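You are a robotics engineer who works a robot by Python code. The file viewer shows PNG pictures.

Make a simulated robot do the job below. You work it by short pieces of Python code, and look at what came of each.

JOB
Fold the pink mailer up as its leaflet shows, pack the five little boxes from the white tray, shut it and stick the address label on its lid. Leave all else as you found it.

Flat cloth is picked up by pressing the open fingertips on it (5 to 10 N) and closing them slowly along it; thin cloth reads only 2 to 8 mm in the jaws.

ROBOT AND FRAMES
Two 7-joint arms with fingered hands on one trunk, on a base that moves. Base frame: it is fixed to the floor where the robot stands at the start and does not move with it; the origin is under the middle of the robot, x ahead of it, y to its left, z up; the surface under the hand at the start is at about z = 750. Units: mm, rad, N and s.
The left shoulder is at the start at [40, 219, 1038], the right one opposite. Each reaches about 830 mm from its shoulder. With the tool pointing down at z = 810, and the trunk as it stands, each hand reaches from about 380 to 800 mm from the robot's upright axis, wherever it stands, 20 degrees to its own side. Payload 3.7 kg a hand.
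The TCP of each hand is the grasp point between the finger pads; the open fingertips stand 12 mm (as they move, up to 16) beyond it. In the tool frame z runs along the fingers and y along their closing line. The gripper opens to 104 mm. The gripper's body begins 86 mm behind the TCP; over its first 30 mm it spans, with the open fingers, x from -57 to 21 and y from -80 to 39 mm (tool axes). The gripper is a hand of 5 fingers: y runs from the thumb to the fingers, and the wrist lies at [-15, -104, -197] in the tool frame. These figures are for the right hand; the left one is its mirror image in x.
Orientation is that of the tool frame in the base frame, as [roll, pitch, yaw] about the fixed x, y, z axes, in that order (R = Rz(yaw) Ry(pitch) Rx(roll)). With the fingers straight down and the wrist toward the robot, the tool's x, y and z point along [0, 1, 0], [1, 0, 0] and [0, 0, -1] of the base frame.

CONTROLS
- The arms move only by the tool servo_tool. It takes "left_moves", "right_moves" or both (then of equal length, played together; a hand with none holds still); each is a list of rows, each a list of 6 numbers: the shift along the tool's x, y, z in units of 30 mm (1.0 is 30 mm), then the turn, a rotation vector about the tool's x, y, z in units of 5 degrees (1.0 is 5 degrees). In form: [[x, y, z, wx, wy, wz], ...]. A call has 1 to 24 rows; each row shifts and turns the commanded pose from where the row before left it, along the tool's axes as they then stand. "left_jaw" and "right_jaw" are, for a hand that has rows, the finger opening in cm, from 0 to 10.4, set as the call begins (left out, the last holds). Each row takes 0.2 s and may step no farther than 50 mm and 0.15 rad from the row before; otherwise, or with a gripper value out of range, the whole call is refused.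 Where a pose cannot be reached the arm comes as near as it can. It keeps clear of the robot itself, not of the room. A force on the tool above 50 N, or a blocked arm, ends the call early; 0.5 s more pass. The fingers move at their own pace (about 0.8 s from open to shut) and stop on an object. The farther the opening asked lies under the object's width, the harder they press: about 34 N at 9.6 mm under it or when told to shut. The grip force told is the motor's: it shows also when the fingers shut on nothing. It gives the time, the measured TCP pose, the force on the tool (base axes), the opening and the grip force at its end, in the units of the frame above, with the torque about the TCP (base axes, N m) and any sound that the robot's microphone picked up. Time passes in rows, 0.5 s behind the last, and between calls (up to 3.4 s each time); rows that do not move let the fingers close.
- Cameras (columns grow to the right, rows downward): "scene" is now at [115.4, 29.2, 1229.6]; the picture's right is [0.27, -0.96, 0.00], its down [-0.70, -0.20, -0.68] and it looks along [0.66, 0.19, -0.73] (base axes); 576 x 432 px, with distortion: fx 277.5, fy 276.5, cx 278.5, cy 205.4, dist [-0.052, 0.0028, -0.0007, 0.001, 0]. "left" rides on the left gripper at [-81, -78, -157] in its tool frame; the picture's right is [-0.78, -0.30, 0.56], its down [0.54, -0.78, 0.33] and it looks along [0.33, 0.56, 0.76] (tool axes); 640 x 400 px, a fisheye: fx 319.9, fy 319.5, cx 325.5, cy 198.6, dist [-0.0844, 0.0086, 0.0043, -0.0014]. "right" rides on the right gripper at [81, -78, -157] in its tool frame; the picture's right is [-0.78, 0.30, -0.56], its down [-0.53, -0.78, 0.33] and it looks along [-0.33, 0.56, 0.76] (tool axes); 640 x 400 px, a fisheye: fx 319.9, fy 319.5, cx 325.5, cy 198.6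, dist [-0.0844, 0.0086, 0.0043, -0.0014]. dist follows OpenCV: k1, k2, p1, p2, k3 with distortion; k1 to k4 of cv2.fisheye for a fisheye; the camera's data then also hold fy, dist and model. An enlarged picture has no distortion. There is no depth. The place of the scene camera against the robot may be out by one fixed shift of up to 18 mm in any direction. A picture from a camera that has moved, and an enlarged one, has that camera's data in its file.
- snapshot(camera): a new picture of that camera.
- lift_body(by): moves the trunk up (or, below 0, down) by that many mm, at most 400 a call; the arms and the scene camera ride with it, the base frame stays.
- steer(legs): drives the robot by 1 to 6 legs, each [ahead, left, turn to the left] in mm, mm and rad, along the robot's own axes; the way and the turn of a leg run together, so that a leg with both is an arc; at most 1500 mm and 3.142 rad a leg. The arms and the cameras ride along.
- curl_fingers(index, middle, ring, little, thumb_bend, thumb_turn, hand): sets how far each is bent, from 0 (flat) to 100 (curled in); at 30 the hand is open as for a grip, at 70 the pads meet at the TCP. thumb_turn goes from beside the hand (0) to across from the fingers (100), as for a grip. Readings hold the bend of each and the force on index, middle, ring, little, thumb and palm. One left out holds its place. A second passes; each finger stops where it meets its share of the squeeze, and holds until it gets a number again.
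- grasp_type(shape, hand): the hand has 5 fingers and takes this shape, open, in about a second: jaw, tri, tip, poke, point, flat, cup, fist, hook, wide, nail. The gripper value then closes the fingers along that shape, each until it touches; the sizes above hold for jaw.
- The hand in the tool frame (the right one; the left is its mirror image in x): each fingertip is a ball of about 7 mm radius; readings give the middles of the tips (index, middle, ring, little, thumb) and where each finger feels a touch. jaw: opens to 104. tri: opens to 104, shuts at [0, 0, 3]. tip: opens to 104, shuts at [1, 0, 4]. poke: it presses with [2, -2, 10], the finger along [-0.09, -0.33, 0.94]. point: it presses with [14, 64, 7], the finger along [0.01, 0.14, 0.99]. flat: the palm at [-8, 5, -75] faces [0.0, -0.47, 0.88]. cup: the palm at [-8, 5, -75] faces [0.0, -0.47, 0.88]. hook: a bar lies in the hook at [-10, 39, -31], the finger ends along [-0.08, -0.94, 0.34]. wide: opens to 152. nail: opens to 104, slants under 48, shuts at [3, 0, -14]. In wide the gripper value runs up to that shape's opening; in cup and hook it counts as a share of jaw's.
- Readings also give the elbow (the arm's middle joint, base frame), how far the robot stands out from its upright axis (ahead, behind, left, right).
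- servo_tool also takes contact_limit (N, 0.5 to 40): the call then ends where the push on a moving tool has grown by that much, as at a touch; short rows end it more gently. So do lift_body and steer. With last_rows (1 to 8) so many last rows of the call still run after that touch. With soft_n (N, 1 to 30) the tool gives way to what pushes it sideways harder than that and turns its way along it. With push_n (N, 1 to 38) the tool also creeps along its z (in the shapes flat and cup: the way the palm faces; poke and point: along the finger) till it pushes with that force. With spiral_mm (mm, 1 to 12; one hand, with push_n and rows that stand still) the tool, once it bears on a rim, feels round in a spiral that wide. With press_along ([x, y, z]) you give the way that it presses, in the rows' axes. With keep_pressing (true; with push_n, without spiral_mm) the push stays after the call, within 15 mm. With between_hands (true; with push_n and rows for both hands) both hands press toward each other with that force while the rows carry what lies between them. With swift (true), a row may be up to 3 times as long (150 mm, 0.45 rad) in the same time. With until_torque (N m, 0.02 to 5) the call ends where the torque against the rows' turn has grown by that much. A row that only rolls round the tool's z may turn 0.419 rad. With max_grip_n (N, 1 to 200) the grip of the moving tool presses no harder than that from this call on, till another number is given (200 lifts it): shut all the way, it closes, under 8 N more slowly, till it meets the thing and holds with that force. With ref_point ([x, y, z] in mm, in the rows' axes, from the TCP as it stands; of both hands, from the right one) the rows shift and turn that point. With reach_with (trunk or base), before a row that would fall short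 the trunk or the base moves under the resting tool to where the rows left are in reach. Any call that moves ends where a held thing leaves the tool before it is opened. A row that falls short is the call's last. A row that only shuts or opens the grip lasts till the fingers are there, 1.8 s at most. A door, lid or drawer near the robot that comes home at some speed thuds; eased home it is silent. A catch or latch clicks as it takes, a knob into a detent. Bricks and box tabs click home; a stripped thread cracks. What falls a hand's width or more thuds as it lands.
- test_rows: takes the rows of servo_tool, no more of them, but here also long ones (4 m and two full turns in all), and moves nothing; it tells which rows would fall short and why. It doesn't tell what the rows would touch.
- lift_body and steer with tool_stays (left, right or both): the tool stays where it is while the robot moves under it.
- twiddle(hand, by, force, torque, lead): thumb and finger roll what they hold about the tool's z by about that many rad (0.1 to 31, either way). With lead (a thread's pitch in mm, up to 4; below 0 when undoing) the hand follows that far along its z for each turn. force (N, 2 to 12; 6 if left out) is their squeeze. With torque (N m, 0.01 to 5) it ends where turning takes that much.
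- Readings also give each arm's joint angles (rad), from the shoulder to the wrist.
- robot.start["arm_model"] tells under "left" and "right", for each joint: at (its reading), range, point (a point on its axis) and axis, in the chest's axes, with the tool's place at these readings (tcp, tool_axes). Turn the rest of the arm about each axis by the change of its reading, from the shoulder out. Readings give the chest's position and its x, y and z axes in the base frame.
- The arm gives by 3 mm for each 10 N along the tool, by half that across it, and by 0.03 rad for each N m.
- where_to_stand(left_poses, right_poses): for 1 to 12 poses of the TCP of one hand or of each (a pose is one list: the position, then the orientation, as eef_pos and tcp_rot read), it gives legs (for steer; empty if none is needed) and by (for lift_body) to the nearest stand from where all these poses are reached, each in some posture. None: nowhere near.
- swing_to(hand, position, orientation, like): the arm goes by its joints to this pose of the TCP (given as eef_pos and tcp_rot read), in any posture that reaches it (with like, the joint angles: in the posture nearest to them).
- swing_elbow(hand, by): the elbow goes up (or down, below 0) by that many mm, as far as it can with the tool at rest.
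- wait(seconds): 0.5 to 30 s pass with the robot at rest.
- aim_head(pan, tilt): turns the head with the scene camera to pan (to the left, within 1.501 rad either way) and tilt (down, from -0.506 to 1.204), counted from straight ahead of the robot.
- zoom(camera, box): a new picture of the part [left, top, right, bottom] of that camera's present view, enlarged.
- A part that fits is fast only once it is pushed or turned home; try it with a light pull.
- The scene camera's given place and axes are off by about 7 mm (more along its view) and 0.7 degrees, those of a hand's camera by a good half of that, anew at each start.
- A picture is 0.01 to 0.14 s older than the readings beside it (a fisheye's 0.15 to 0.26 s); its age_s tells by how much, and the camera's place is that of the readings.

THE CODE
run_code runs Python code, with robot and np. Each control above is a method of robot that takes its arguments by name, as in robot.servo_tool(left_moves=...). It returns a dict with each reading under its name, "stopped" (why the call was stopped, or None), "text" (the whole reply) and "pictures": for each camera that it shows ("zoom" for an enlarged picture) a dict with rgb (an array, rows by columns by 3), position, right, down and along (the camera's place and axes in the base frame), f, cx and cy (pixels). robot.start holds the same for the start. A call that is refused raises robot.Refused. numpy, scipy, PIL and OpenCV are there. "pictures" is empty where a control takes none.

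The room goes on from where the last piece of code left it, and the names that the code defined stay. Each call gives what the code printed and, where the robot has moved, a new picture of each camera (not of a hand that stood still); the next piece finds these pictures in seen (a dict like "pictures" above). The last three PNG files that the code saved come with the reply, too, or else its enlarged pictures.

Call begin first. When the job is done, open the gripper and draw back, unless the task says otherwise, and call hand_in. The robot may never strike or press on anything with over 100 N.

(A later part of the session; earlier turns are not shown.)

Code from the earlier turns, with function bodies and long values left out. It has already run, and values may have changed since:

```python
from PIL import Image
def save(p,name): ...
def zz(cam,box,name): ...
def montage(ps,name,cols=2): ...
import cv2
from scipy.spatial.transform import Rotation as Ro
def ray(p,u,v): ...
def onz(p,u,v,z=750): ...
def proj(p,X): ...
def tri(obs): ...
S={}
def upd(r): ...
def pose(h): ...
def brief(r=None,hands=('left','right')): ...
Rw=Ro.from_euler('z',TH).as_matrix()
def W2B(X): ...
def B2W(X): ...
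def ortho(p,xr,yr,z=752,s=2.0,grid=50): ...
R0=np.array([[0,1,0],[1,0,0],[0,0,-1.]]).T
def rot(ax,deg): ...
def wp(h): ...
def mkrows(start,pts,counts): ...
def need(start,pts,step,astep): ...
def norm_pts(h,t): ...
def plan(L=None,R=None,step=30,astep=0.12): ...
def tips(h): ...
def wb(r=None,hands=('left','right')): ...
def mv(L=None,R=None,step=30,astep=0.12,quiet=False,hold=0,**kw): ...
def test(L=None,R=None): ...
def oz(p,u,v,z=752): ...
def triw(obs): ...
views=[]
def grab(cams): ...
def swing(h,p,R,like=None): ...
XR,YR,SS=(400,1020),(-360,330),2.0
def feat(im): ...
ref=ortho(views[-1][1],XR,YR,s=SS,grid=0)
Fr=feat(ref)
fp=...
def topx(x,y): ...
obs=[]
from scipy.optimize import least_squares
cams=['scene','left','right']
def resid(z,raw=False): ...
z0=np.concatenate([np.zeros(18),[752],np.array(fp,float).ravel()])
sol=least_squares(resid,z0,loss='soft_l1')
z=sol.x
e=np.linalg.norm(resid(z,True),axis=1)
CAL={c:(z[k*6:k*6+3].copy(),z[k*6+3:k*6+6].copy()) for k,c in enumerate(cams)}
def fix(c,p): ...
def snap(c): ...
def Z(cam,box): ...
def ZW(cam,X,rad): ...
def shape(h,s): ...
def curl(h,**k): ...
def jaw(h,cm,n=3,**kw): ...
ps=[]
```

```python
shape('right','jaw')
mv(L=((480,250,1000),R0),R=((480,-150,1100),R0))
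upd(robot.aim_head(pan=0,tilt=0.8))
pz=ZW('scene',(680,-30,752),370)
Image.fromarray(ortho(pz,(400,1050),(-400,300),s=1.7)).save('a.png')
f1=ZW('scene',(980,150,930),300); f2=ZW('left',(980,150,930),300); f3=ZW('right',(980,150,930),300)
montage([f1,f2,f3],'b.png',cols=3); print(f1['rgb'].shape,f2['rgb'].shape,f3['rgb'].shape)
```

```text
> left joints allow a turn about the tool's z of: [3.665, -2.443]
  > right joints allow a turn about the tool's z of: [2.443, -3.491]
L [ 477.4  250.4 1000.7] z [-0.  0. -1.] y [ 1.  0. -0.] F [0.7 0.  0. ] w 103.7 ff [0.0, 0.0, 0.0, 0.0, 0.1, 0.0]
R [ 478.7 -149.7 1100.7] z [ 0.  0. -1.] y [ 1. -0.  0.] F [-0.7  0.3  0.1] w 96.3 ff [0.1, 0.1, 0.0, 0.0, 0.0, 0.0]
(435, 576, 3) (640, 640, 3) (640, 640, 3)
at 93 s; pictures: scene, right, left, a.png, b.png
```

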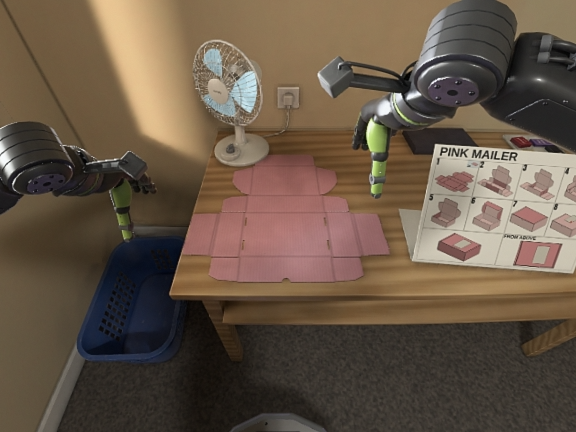

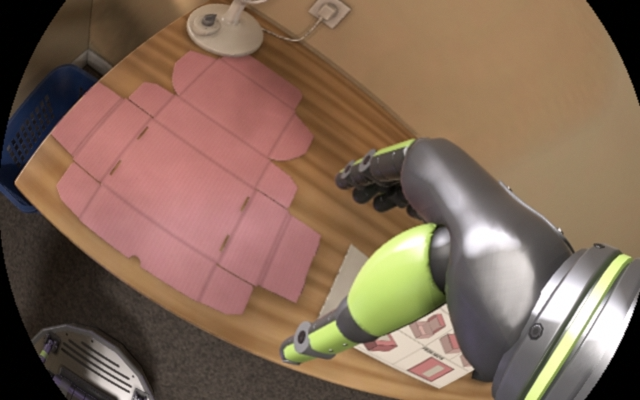

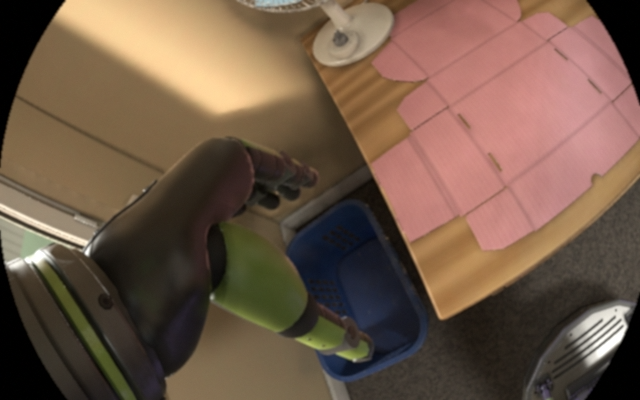

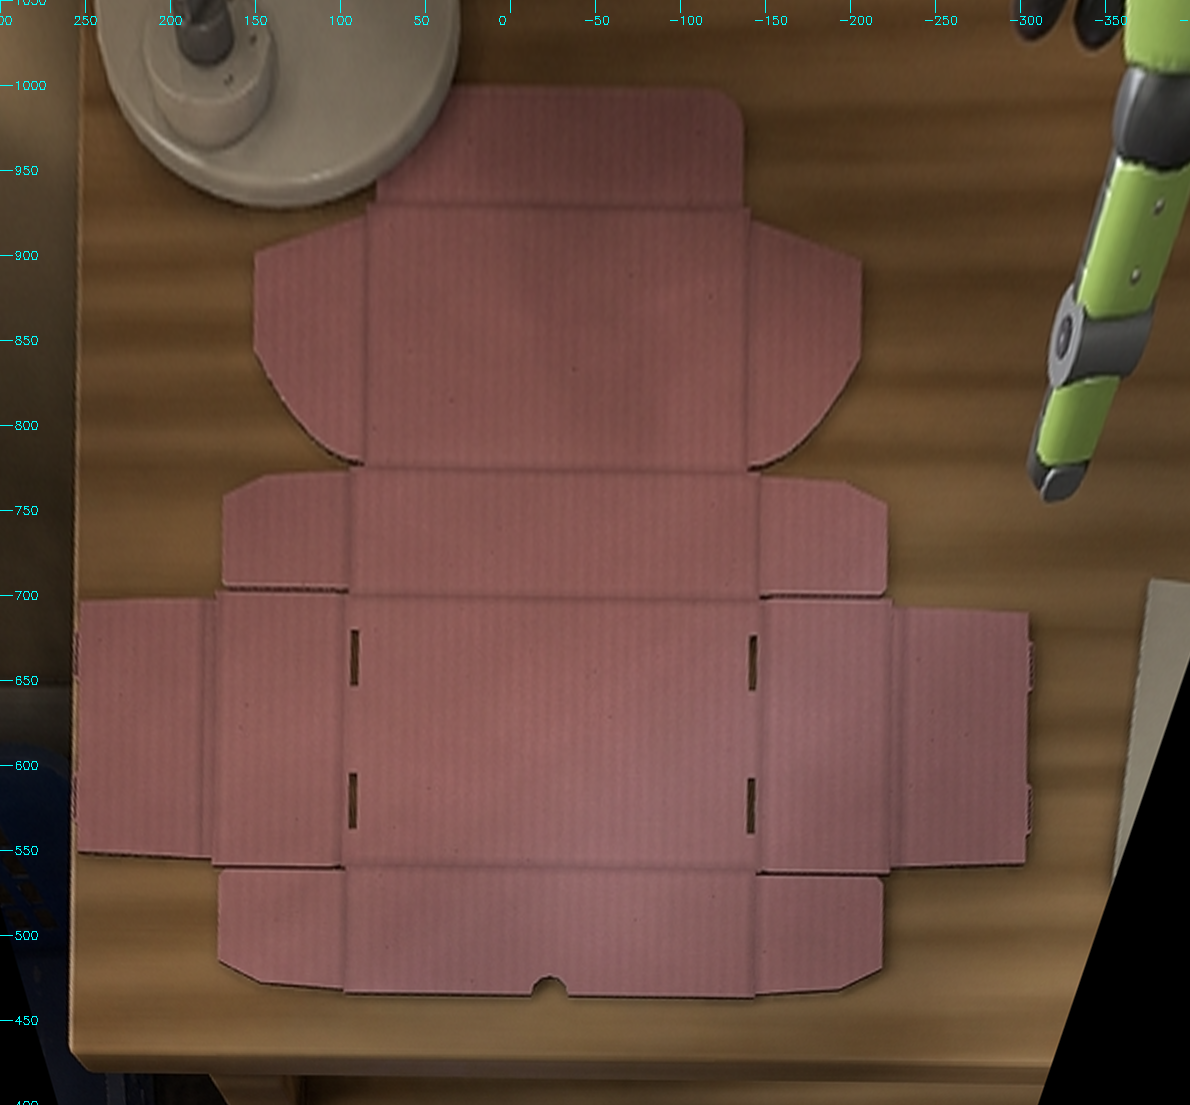

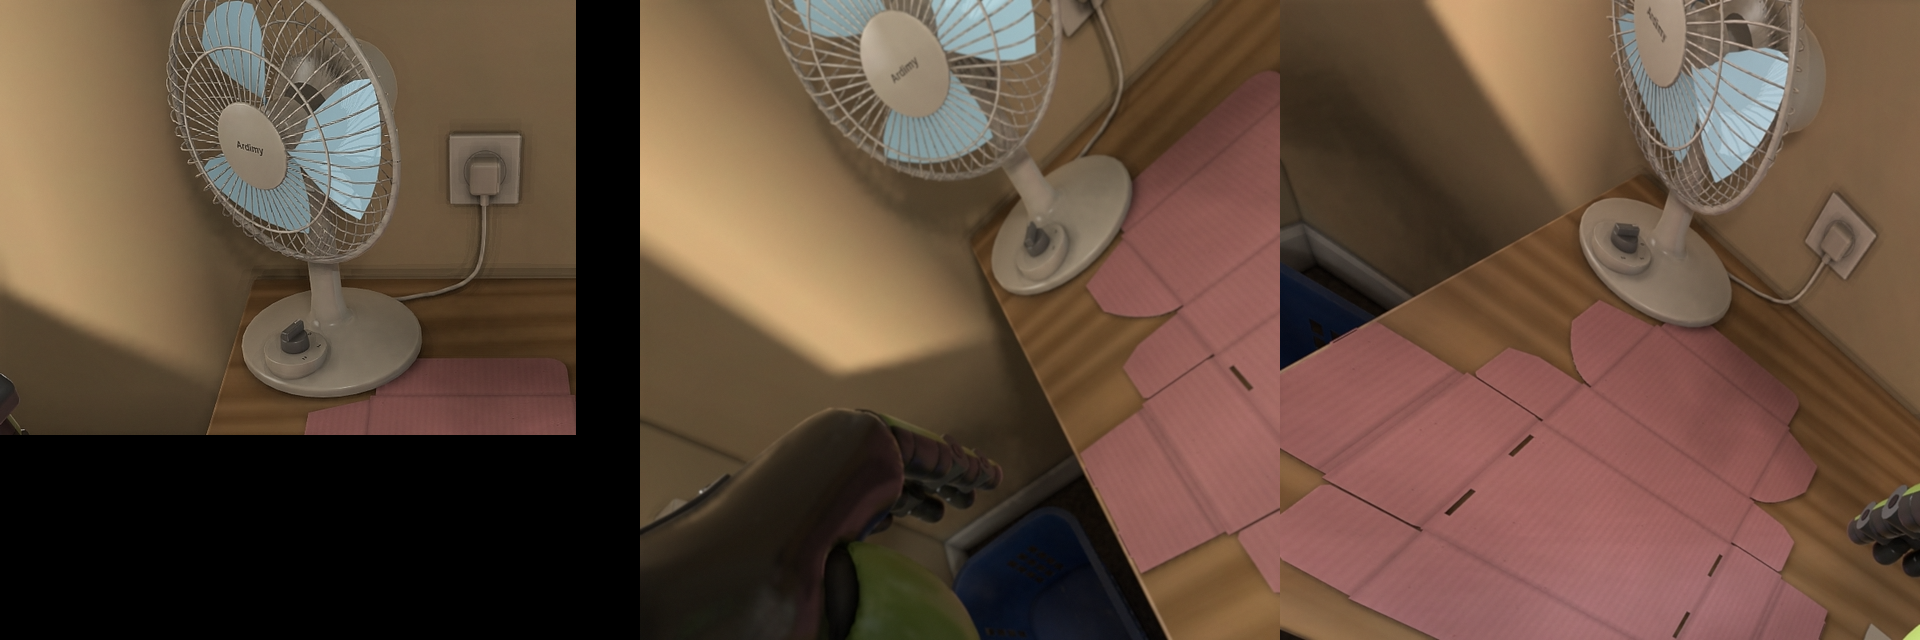

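```python
print('hub',triw([(f1,250,148),(f2,265,68),(f3,377,27)]))
print('knob',triw([(f1,293,329),(f2,393,235),(f3,346,233)]))
fan_ref=Z('scene',[205,120,285,180])
def down(h,dist,lim=2,step=2.5,dirn=(0,0,-1),**kw):
    p,R=wp(h); t=(p+np.array(dirn,float)*dist,R)
    return mv(**{h[0].upper():t},step=step,contact_limit=lim,**kw)
shape('right','poke')
for xy in [(490,-270),(620,-25)]:
    mv(R=[((xy[0],xy[1],850),R0),((xy[0],xy[1],780),R0)],quiet=True)
    down('right',30,lim=2,step=1.5); print(tips('right')[0])
    mv(R=((xy[0],xy[1],830),R0),quiet=True)
```

```text
hub (array([ 961.08 ,  175.815, 1013.669]), [2.2, 0.9, 1.5])
knob (array([975.43 , 165.999, 803.853]), [4.9, 2.2, 2.9])
STOPPED: stopped in row 15 (right hand): the force on the tool changed by as much as was asked; the commanded pose now lies on the row's line, as far along as the tool got
  > right joints allow a turn about the tool's z of: [2.618, -0.524]
  > stopped in row 15 (right hand): the force on the tool changed by as much as was asked; the commanded pose now lies on the row's line, as far along as the tool got
R [ 489.4 -271.2  761.1] z [-0.01 -0.   -1.  ] y [ 1.    0.   -0.01] F [-1.   1.4  2. ] w 0.0 ff [1.8, 0.0, 0.1, 0.0, 0.0, 0.0]
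[ 489.624 -267.45   758.298]
STOPPED: stopped in row 13 (right hand): the force on the tool changed by as much as was asked; the commanded pose now lies on the row's line, as far along as the tool got
  > right joints allow a turn about the tool's z of: [0.873, -0.698]
  > stopped in row 13 (right hand): the force on the tool changed by as much as was asked; the commanded pose now lies on the row's line, as far along as the tool got
R [618.7 -22.2 764.2] z [ 0. -0. -1.] y [1.   0.01 0.  ] F [-0.5  0.3  1.3] w 0.0 ff [0.9, 0.1, 0.1, 0.0, 0.0, 0.0]
[619.797 -20.287 760.899]
at 112 s; pictures: scene, right, 168_zoom.png
```

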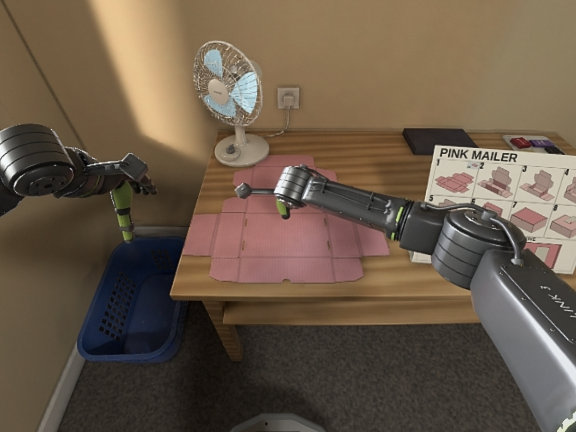

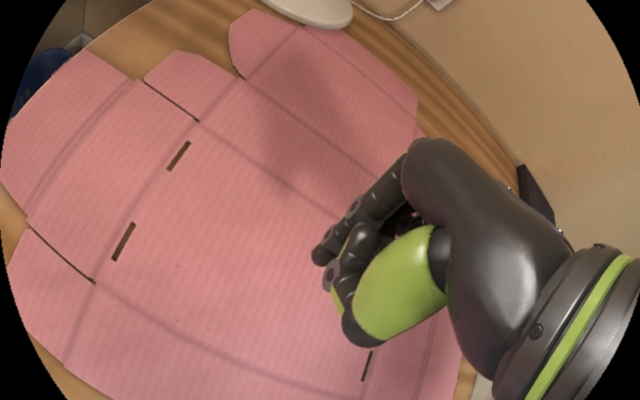

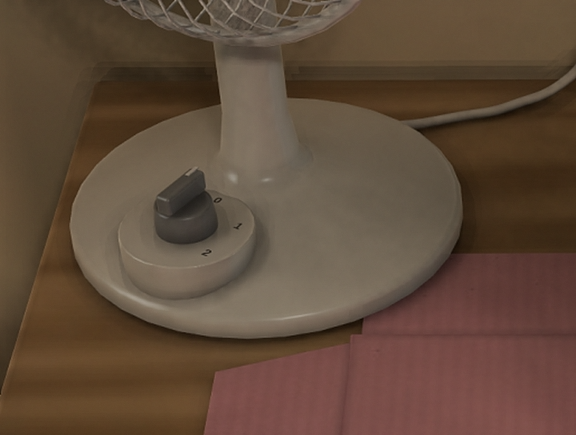

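```python
import io,contextlib
def wb(r=None,hands=('left','right')):
    if r is not None:
        if r.get('stopped'): print('STOP:',r['stopped'][:110])
        for l in r['text'].split('\n'):
            if not any(l.startswith(k) for k in('left_','right_','time','trunk','robot x','stands','chest','head','stopped in','left joints allow','right joints allow')): print('  >',l)
    for h in hands:
        p,R=wp(h)
        print(h[0].upper(),np.round(p,1),'z',np.round(R[:,2],2),'y',np.round(R[:,1],2),'F',np.round(np.array(S[h+'_contact_force'])@Rw,1),'w',S[h+'_width'],'ff',S[h+'_finger forces'])
shape('right','tri'); 
mv(R=((620,-25,775),R0),quiet=True,right_jaw=9.0)
down('right',25,lim=3,step=1.5); print(tips('right'))
r=upd(robot.servo_tool(right_moves=[[0]*6]*5,push_n=6)); wb(r,('right',))
p,R=wp('right')
mv(R=(p+[-20,0,0],R),step=3,push_n=6)
save(Z('scene',[205,120,285,180]),'a.png')
```

```text
STOP: stopped in row 10 (right hand): the force on the tool changed by as much as was asked; the commanded pose now 
R [621.2 -24.6 764.5] z [ 0.01 -0.   -1.  ] y [1.   0.   0.01] F [0.1 0.7 2.4] w 90.2 ff [0.1, 1.0, 0.1, 0.0, 0.1, 0.0]
[[673.291 -15.546 760.956]
 [673.367 -33.645 761.029]
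 [614.208 -48.964 818.659]
 [614.014 -61.532 827.008]
 [568.325 -24.786 761.304]]
R [621.2 -24.1 765. ] z [ 0.01 -0.01 -1.  ] y [1.   0.   0.01] F [-2.  -0.4  5.6] w 90.1 ff [0.0, 5.5, 0.0, 0.0, 0.7, 0.0]
R [601.6 -24.6 762.6] z [ 0.01 -0.   -1.  ] y [1.   0.01 0.01] F [0.3 0.5 8.5] w 92.8 ff [0.0, 4.7, 0.1, 0.0, 3.2, 0.1]
at 120 s; pictures: scene, right, a.png
```

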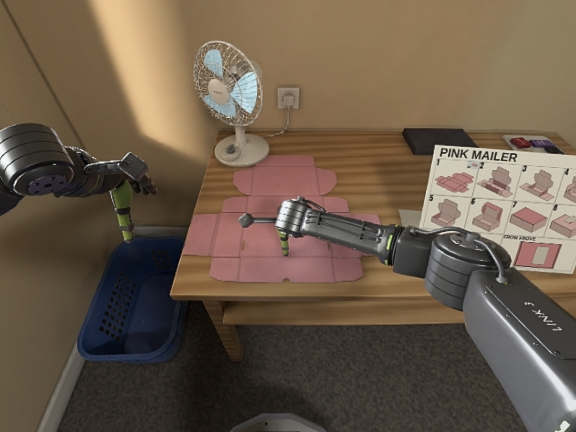

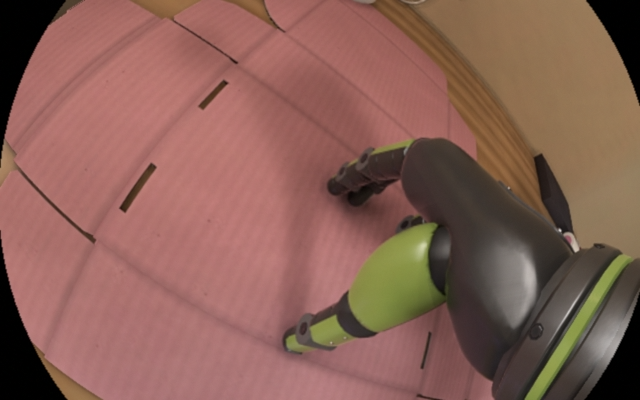

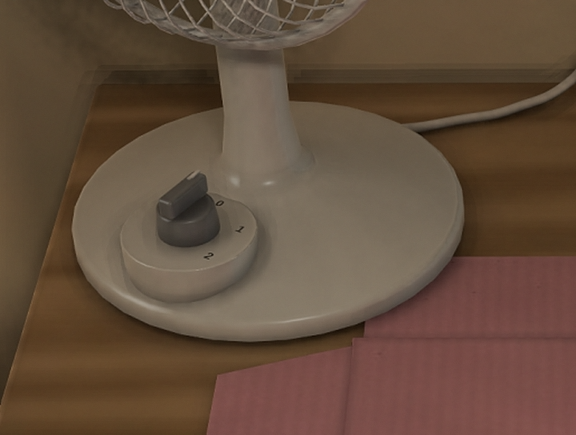

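```python
def top(name='a.png',xr=(380,1020),yr=(-400,380),s=1.5,z=753.5,cam='scene'):
    c=((xr[0]+xr[1])/2-30,(yr[0]+yr[1])/2,z)
    pz=ZW(cam,c,max(xr[1]-xr[0],yr[1]-yr[0])*0.56)
    im=ortho(pz,xr,yr,z=z,s=s)
    if name: Image.fromarray(im).save(name)
    return im
top()
for k in range(3):
    r=upd(robot.servo_tool(right_moves=[[0,0.07,0,0,0,0]]*2)); wb(r,('right',)); print(tips('right')[[1,4]])
print(r['text'])
```

```text
R [604.6 -23.2 764.7] z [ 0.01 -0.   -1.  ] y [1.   0.01 0.01] F [-1.8 -0.7  8.3] w 83.3 ff [0.1, 5.7, 0.0, 0.0, 2.5, 0.0]
[[649.42  -31.517 761.593]
 [555.764 -23.098 761.38 ]]
R [609.4 -24.7 763.9] z [ 0.01 -0.   -1.  ] y [1.   0.01 0.01] F [-3.2  0.   8. ] w 86.5 ff [0.1, 7.1, 0.0, 0.0, 0.8, 0.1]
[[655.69  -33.68  761.066]
 [557.814 -25.284 760.599]]
R [612.3 -24.1 763.5] z [ 0.01 -0.   -1.  ] y [1.   0.01 0.01] F [-3.3 -0.4  8.9] w 86.5 ff [0.1, 7.7, 0.0, 0.1, 0.8, 0.0]
[[657.499 -32.678 760.449]
 [560.724 -24.673 760.199]]
time: 122.8
left_eef_pos: [343.8, 999.5, 1000.2]
left_tcp_rot: [-3.141, -0.001, 1.707]
left_contact_force: [0.7, -0.5, -0.3]
left_wrist_torque: [0.01, 0.01, 0.01]
left_width: 103.7
left_finger_force: 0.0
left_shape: jaw
left_bend: [30.0, 30.0, 30.0, 30.0, 30.0, 97.0]
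left_finger forces: [0.0, 0.0, 0.0, 0.0, 0.0, 0.0]
left_fingertips: [[-5.7, 58.0, 3.4], [10.6, 59.0, 4.1], [28.2, 59.8, -0.3], [43.0, 57.0, -18.8], [0.5, -59.2, 1.6]]
left_joint angles: [1.216, 1.08, -1.11, 2.112, 0.969, -1.412, 0.969]
left_elbow: [35.0, 1195.9, 1140.5]
right_eef_pos: [513.9, 744.1, 763.5]
right_tcp_rot: [3.128, 0.004, 1.715]
right_contact_force: [-3.2, -0.8, 8.9]
right_wrist_torque: [-0.07, -0.26, -0.03]
right_width: 86.5
right_finger_force: 1.3
right_shape: tri
right_bend: [36.0, 41.0, 96.0, 97.0, 36.0, 98.0]
right_finger forces: [0.1, 7.7, 0.0, 0.1, 0.8, 0.0]
right_fingertips: [[7.8, 50.9, 4.1], [-8.9, 45.1, 3.7], [-24.6, -6.6, -57.4], [-36.0, -8.0, -63.4], [-0.1, -51.6, 2.6]]
right_touch: [-, [-9.8, 45.9, 12.8], -, -, [-0.1, -52.2, 9.8]]
right_joint angles: [1.098, 0.178, -1.539, 1.061, 0.545, -0.974, 1.206]
right_elbow: [258.3, 478.6, 1046.5]
right joints allow a turn about the tool's z of: [0.873, -0.698]
trunk travel left (down, up): [-426.0, 46.0]
robot x, y, heading: [-95.9, 684.5, 0.136]
stands out: [684.0, 326.0, 565.0, 321.0]
chest position: [-95.7, 686.8, 1187.6]
chest axes: [[0.9903, 0.1392, -0.0009], [-0.1392, 0.9903, -0.0014], [0.0007, 0.0015, 1.0]]
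head pan, tilt: [0.002, 0.801]
at 123 s; pictures: scene, right, a.png
```

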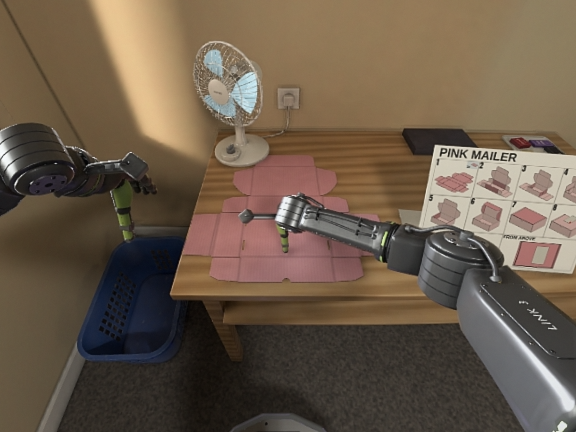

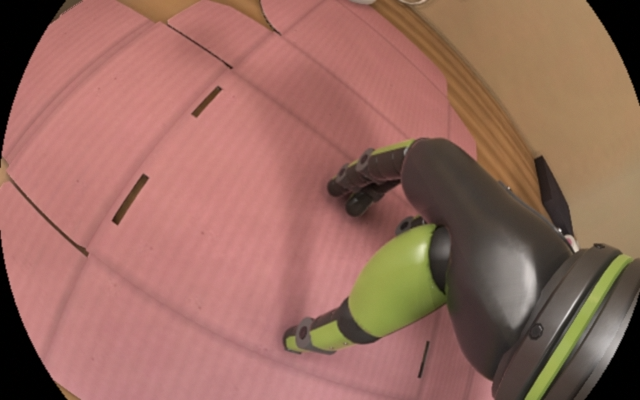

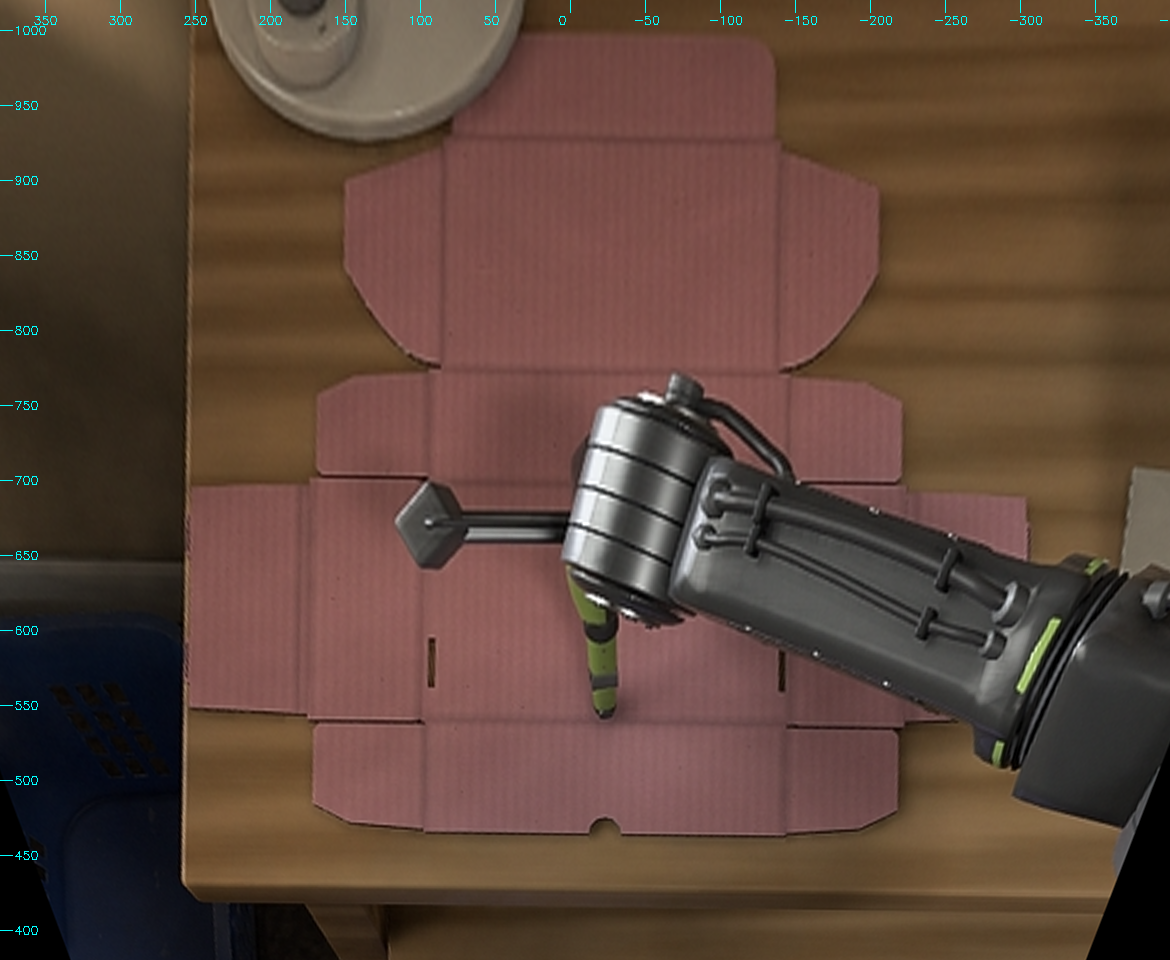

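```python
p,R=wp('right')
Ra=rot('z',35)@R0
mv(R=((620,-25,810),Ra),quiet=True)
shape('right','wide'); jaw('right',15.2); print(S['right_fingertips'])
mv(R=((620,-25,760),Ra),quiet=True)
print(tips('right')[:,2])
down('right',30,lim=3,step=1.5); print(tips('right')); print(S['right_fingertips'],S.get('right_touch'))
```

```text
STOP: stopped in row 3 (right hand): the held thing left the tool; the commanded pose is now the measured one
R [614.2 -23.9 768.4] z [ 0.01 -0.   -1.  ] y [1.   0.1  0.01] F [ 0.7 -0.3  1.1] w 91.9 ff [0.1, 0.0, 0.1, 0.0, 0.0, 0.0]
[[5.8, 82.0, -13.9], [-11.4, 83.5, -13.7], [-26.5, 82.7, -15.9], [-46.2, 78.4, -38.3], [0.8, -83.4, -14.9]]
[773.442 773.21  775.379 797.732 774.169]
STOP: stopped in row 12 (right hand): the force on the tool changed by as much as was asked; the commanded pose now 
R [621.1 -26.1 745.2] z [ 0.01  0.01 -1.  ] y [0.82 0.57 0.01] F [ 0.3 -0.1  2.1] w 151.7 ff [0.0, 1.0, 0.0, 0.0, 0.1, 0.0]
[[684.797  25.68  759.962]
 [695.897  12.456 759.795]
 [703.887  -0.381 762.002]
 [711.463 -19.099 784.374]
 [552.067 -73.674 760.512]]
[[5.8, 82.0, -13.9], [-11.4, 83.5, -13.7], [-26.5, 82.7, -15.9], [-46.2, 78.4, -38.3], [0.6, -83.7, -16.2]] [None, [-8.2, 86.6, -5.9], None, None, None]
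at 130 s; pictures: scene, right
```

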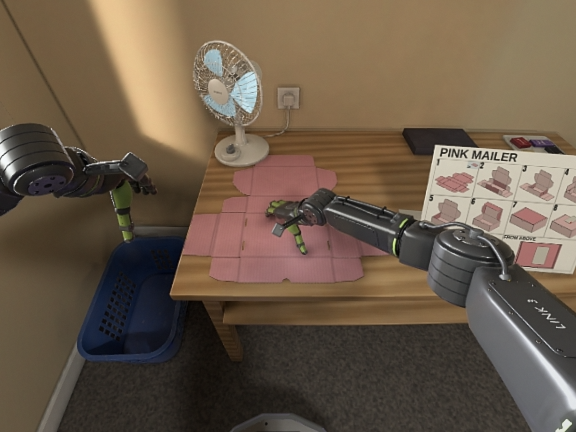

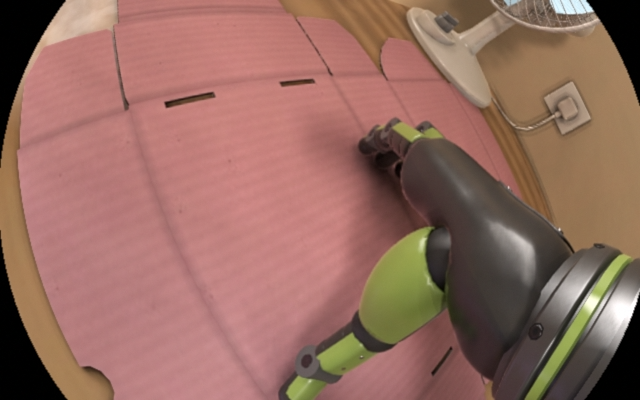

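```python
r=upd(robot.servo_tool(right_moves=[[0]*6]*5,push_n=5)); wb(r,('right',)); print(S['right_fingertips'],S.get('right_touch'))
p,R=wp('right')
mv(R=(p+[-20,0,0],R),step=3); print(S['right_fingertips'],S.get('right_touch'))
top()
```

```text
R [621.5 -25.2 745.2] z [ 0.01  0.01 -1.  ] y [0.82 0.57 0.01] F [-2.  -1.9  6.4] w 151.7 ff [0.0, 5.0, 0.0, 0.0, 1.3, 0.0]
[[5.8, 82.0, -13.9], [-11.0, 84.6, -13.9], [-26.5, 82.7, -15.9], [-46.2, 78.4, -38.3], [0.1, -83.9, -15.1]] [None, [-9.1, 87.7, -7.1], None, None, [0.2, -84.4, -8.5]]
R [602.8 -23.9 745.3] z [ 0.01  0.01 -1.  ] y [0.82 0.57 0.01] F [ 1.8 -0.   4.1] w 151.5 ff [0.0, 3.0, 0.0, 0.0, 0.6, 0.0]
[[5.8, 82.0, -13.9], [-10.6, 83.5, -13.1], [-26.5, 82.7, -15.9], [-46.2, 78.4, -38.3], [1.3, -84.1, -15.0]] [None, [-10.9, 88.4, -6.0], None, None, [0.8, -84.1, -7.7]]
at 133 s; pictures: scene, right, a.png
```

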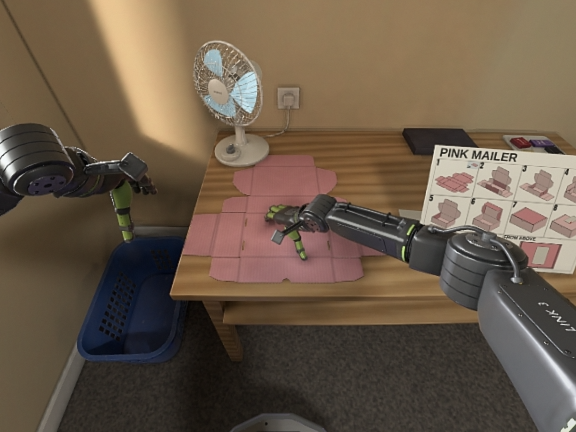

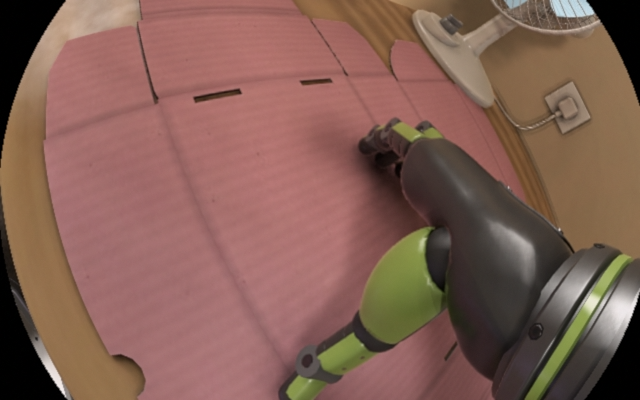

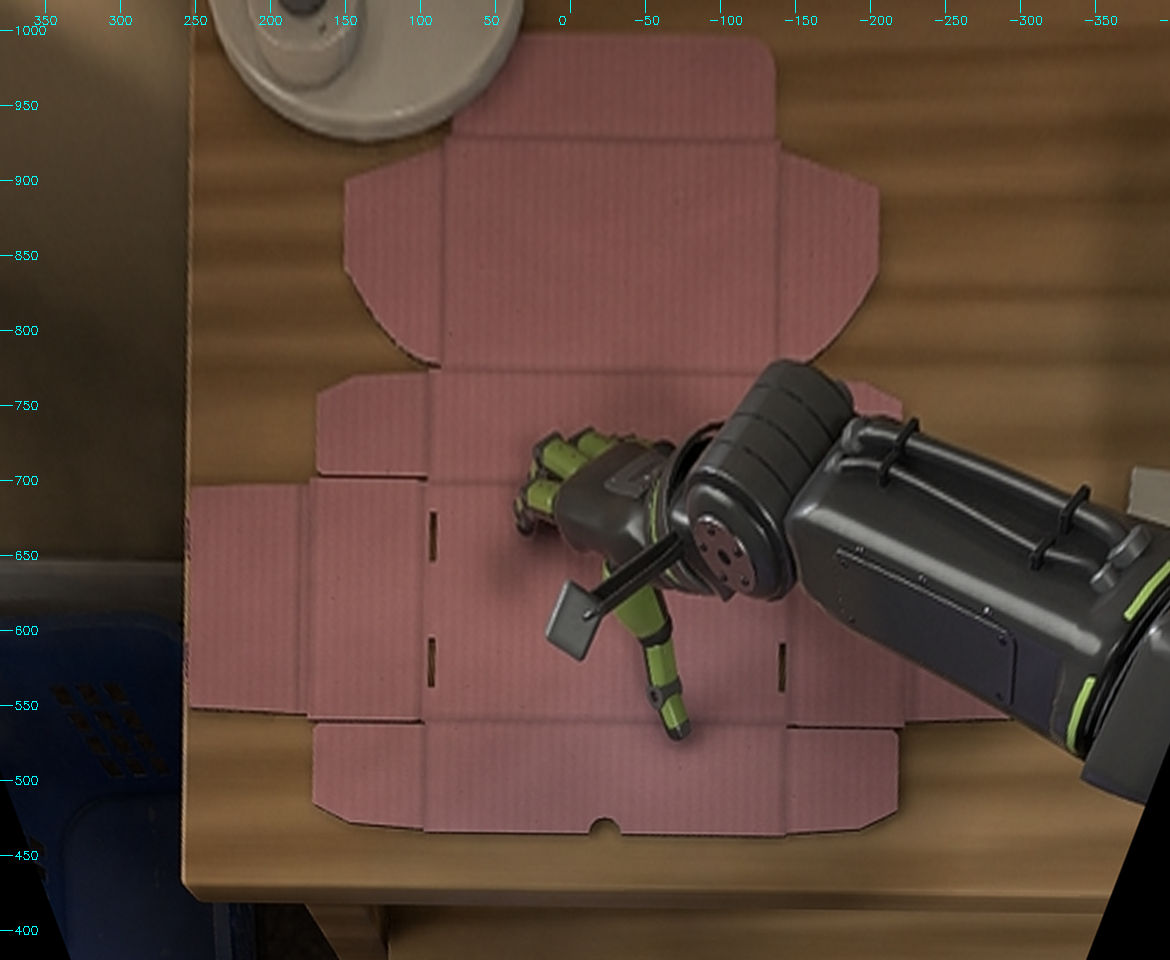

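```python
class Stop(Exception): pass
def go(L=None,R=None,**kw):
    kw.setdefault('quiet',True)
    r=mv(L=L,R=R,**kw)
    if r['stopped'] and 'held thing left' in r['stopped']:
        r=mv(L=L,R=R,**kw)
    if r['stopped']: raise Stop(r['stopped'])
    if 'out of reach' in r['text']:
        wb(r); raise Stop('reach')
    return r
def at(h,X,R,f=0):
    # TCP pose that puts fingertip f (or a tool-frame point) at X
    t=np.array(S[h+'_fingertips'][f]) if isinstance(f,int) else np.array(f,float)
    return (np.array(X,float)-R@t,R)
def rel(h,d):
    p,R=wp(h); return (p+np.array(d,float),R)
go(R=rel('right',[0,0,70]))
shape('right','flat'); shape('left','flat')
print(S['right_fingertips'],S['left_fingertips'])
RL=rot('z',-30)@R0; RR=rot('z',30)@R0
go(L=at('left',(640,65,830),RL,1),R=at('right',(640,-115,830),RR,1))
go(L=at('left',(640,65,772),RL,1),R=at('right',(640,-115,772),RR,1))
down('left',20,lim=3,step=1.5); down('right',20,lim=3,step=1.5)
for h in('left','right'): print(tips(h)[1],S[h+'_fingertips'][1],S.get(h+'_touch'))
```

```text
[[12.6, 96.4, -23.6], [-10.8, 106.2, -19.4], [-32.5, 97.9, -23.4], [-55.0, 74.3, -34.7], [40.8, 57.2, -46.6]] [[-11.4, 94.5, -21.1], [10.8, 104.3, -16.1], [31.7, 94.6, -21.2], [52.8, 72.6, -32.1], [-49.6, 51.1, -44.0]]
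L [543.8 107.4 734.4] z [ 0.01 -0.   -1.  ] y [ 0.87 -0.5   0.01] F [0.2 0.6 1.9] w 96.0 ff [0.0, 1.4, 0.0, 0.0, 0.0, 0.0]
STOP: stopped in row 14 (right hand): the force on the tool changed by as much as was asked; the commanded pose now 
R [ 543.4 -158.3  737.3] z [ 0.01  0.   -1.  ] y [0.87 0.5  0.01] F [ 0.1 -0.7  2. ] w 0.0 ff [0.0, 2.3, 0.1, 0.0, 0.0, 0.0]
[641.764  65.25  757.597] [11.2, 105.1, -17.0] [None, [11.1, 104.6, -12.6], None, None, None]
[ 642.129 -113.75   758.922] [-10.7, 107.9, -20.9] [None, [-10.4, 106.9, -13.6], None, None, None]
at 147 s; pictures: scene, right, left
```

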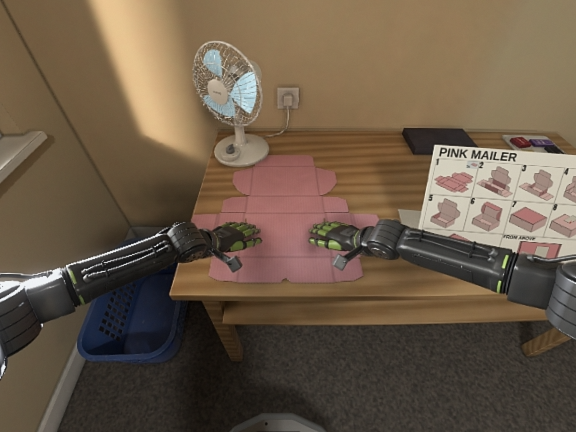

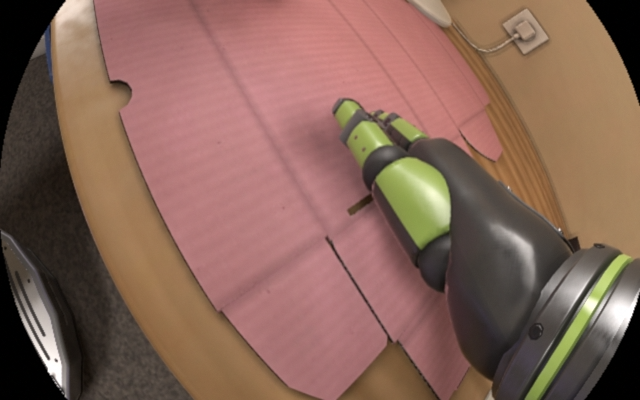

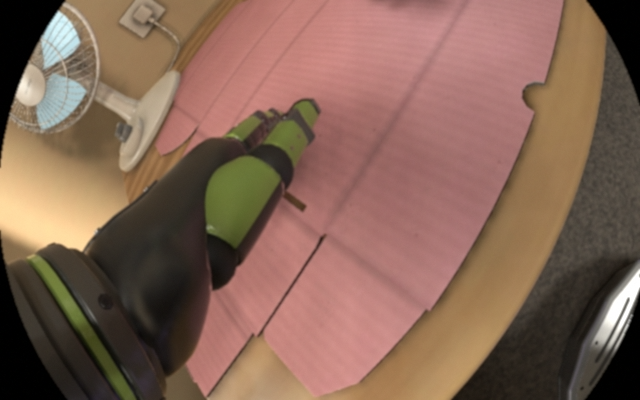

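```python
mv(L=rel('left',[0,0,-3]),R=rel('right',[0,0,-3]),step=1.5,hold=2)
mv(L=rel('left',[-20,0,0]),R=rel('right',[-20,0,0]),step=3)
for h in('left','right'): print(tips(h)[1],S[h+'_fingertips'][1],S.get(h+'_touch'))
top()
```

```text
L [543.2 108.4 736.6] z [ 0.03 -0.01 -1.  ] y [ 0.87 -0.5   0.03] F [-1.4  0.2  3.8] w 96.0 ff [0.1, 3.7, 0.1, 0.0, 0.0, 0.0]
R [ 543.1 -158.1  737.4] z [ 0.01  0.   -1.  ] y [0.86 0.5  0.01] F [-0.7 -0.2  4.3] w 0.0 ff [0.0, 4.1, 0.0, 0.0, 0.0, 0.0]
L [526.1 108.7 735.5] z [ 0.02 -0.01 -1.  ] y [ 0.87 -0.49  0.02] F [ 0.9 -0.3  3.4] w 96.0 ff [0.1, 3.0, 0.1, 0.0, 0.0, 0.1]
R [ 526.4 -158.1  737. ] z [ 0.01  0.01 -1.  ] y [0.87 0.5  0.01] F [2.8 0.3 3.4] w 0.0 ff [0.0, 4.0, 0.1, 0.0, 0.1, 0.0]
[622.459  65.537 758.126] [10.2, 105.6, -20.1] [None, [11.0, 104.8, -15.4], None, None, None]
[ 623.371 -114.422  758.251] [-10.6, 106.1, -19.8] [None, [-9.8, 105.9, -15.1], None, None, None]
at 150 s; pictures: scene, right, left, a.png
```

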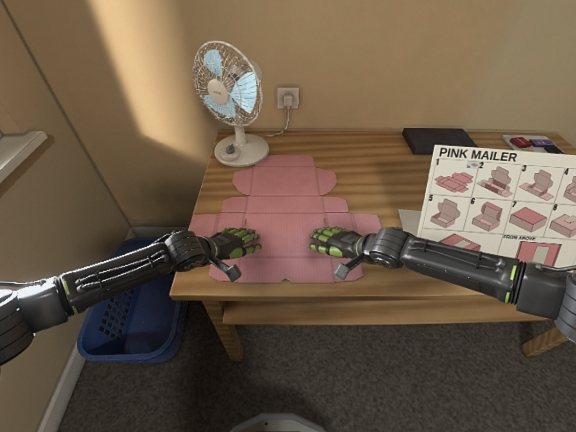

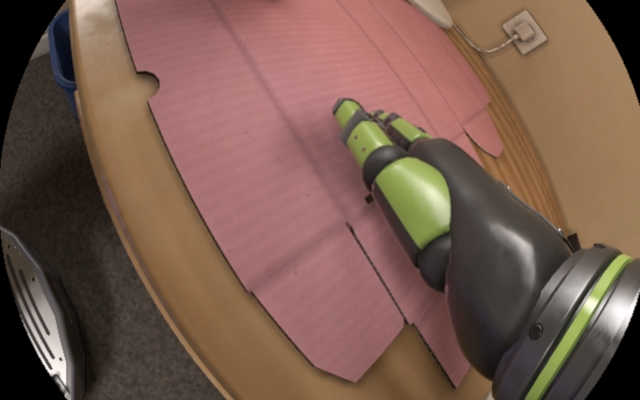

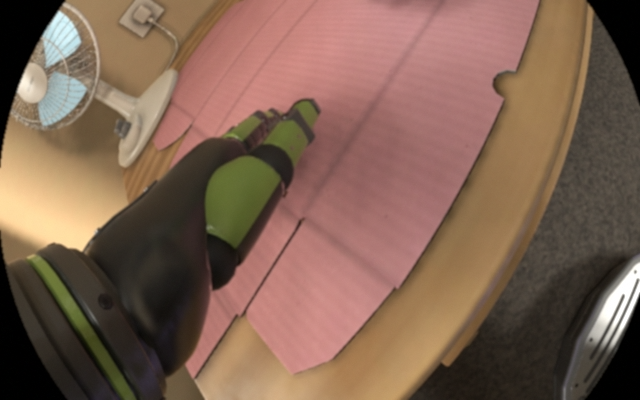

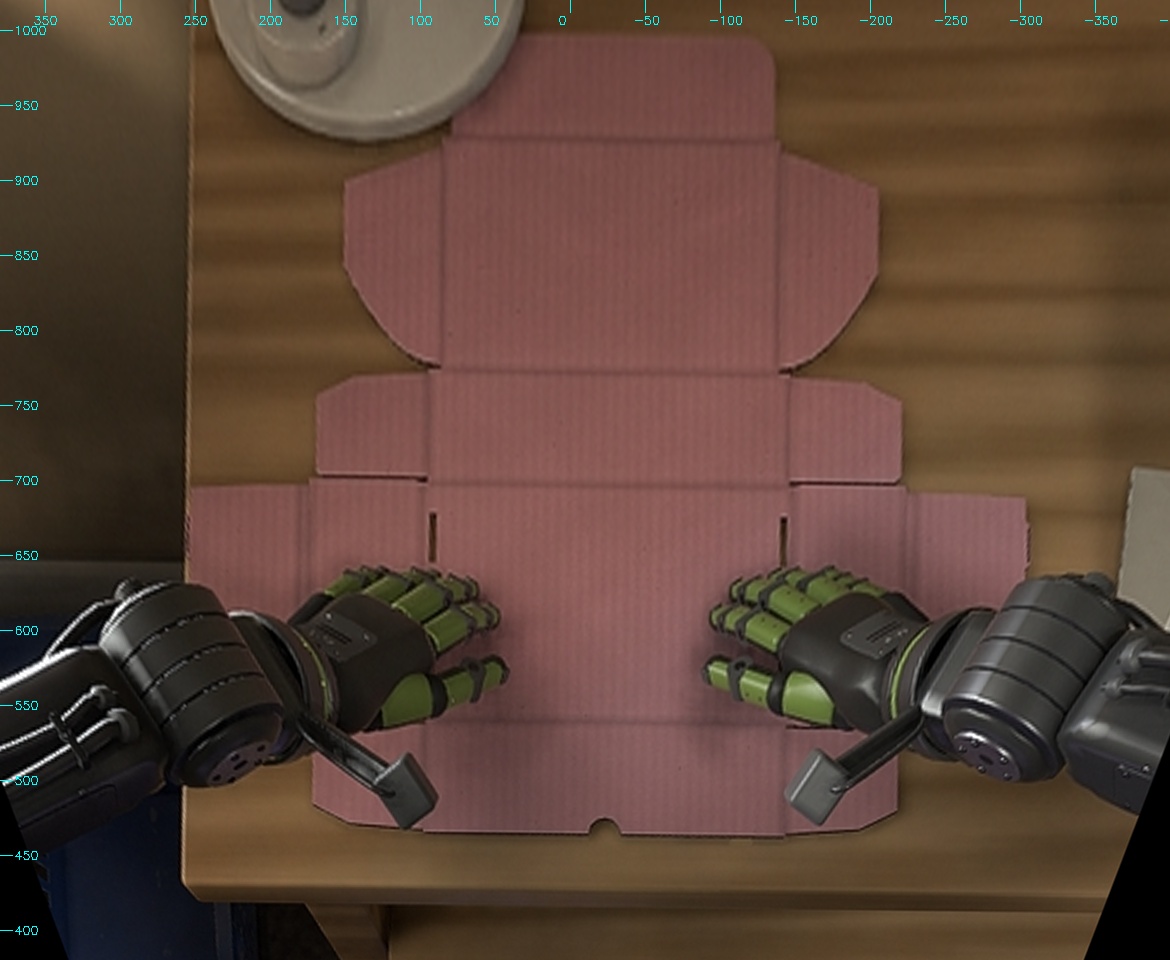

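```python
mv(L=rel('left',[0,8,0]),R=rel('right',[0,8,0]),step=2)
mv(L=rel('left',[0,8,0]),R=rel('right',[0,8,0]),step=2)
for h in('left','right'): print(tips(h)[1],S[h+'_fingertips'][1],S.get(h+'_touch'))
top()
```

```text
L [524.2 113.7 736.8] z [ 0.03 -0.01 -1.  ] y [ 0.87 -0.5   0.03] F [ 0.4 -1.7  3.5] w 96.0 ff [0.1, 3.3, 0.0, 0.0, 0.1, 0.0]
R [ 526.8 -153.6  736.8] z [ 0.02  0.01 -1.  ] y [0.87 0.49 0.02] F [-1.2 -2.4  6.5] w 0.0 ff [0.1, 6.1, 0.0, 0.0, 0.0, 0.0]
L [524.4 121.8 735.5] z [ 0.03 -0.01 -1.  ] y [ 0.87 -0.5   0.03] F [ 0.2 -0.1  2.6] w 96.0 ff [0.1, 3.4, 0.1, 0.1, 0.0, 0.0]
R [ 524.6 -143.7  736.6] z [ 0.02  0.01 -1.  ] y [0.87 0.5  0.02] F [-0.  -1.5  5.8] w 0.0 ff [0.1, 4.8, 0.0, 0.1, 0.1, 0.0]
[621.855  78.257 758.072] [11.1, 106.8, -19.6] [None, [11.1, 106.2, -14.0], None, None, None]
[ 621.558 -100.565  758.188] [-10.6, 106.0, -19.8] [None, [-10.4, 105.3, -15.2], None, None, None]
at 153 s; pictures: scene, right, left, a.png
```

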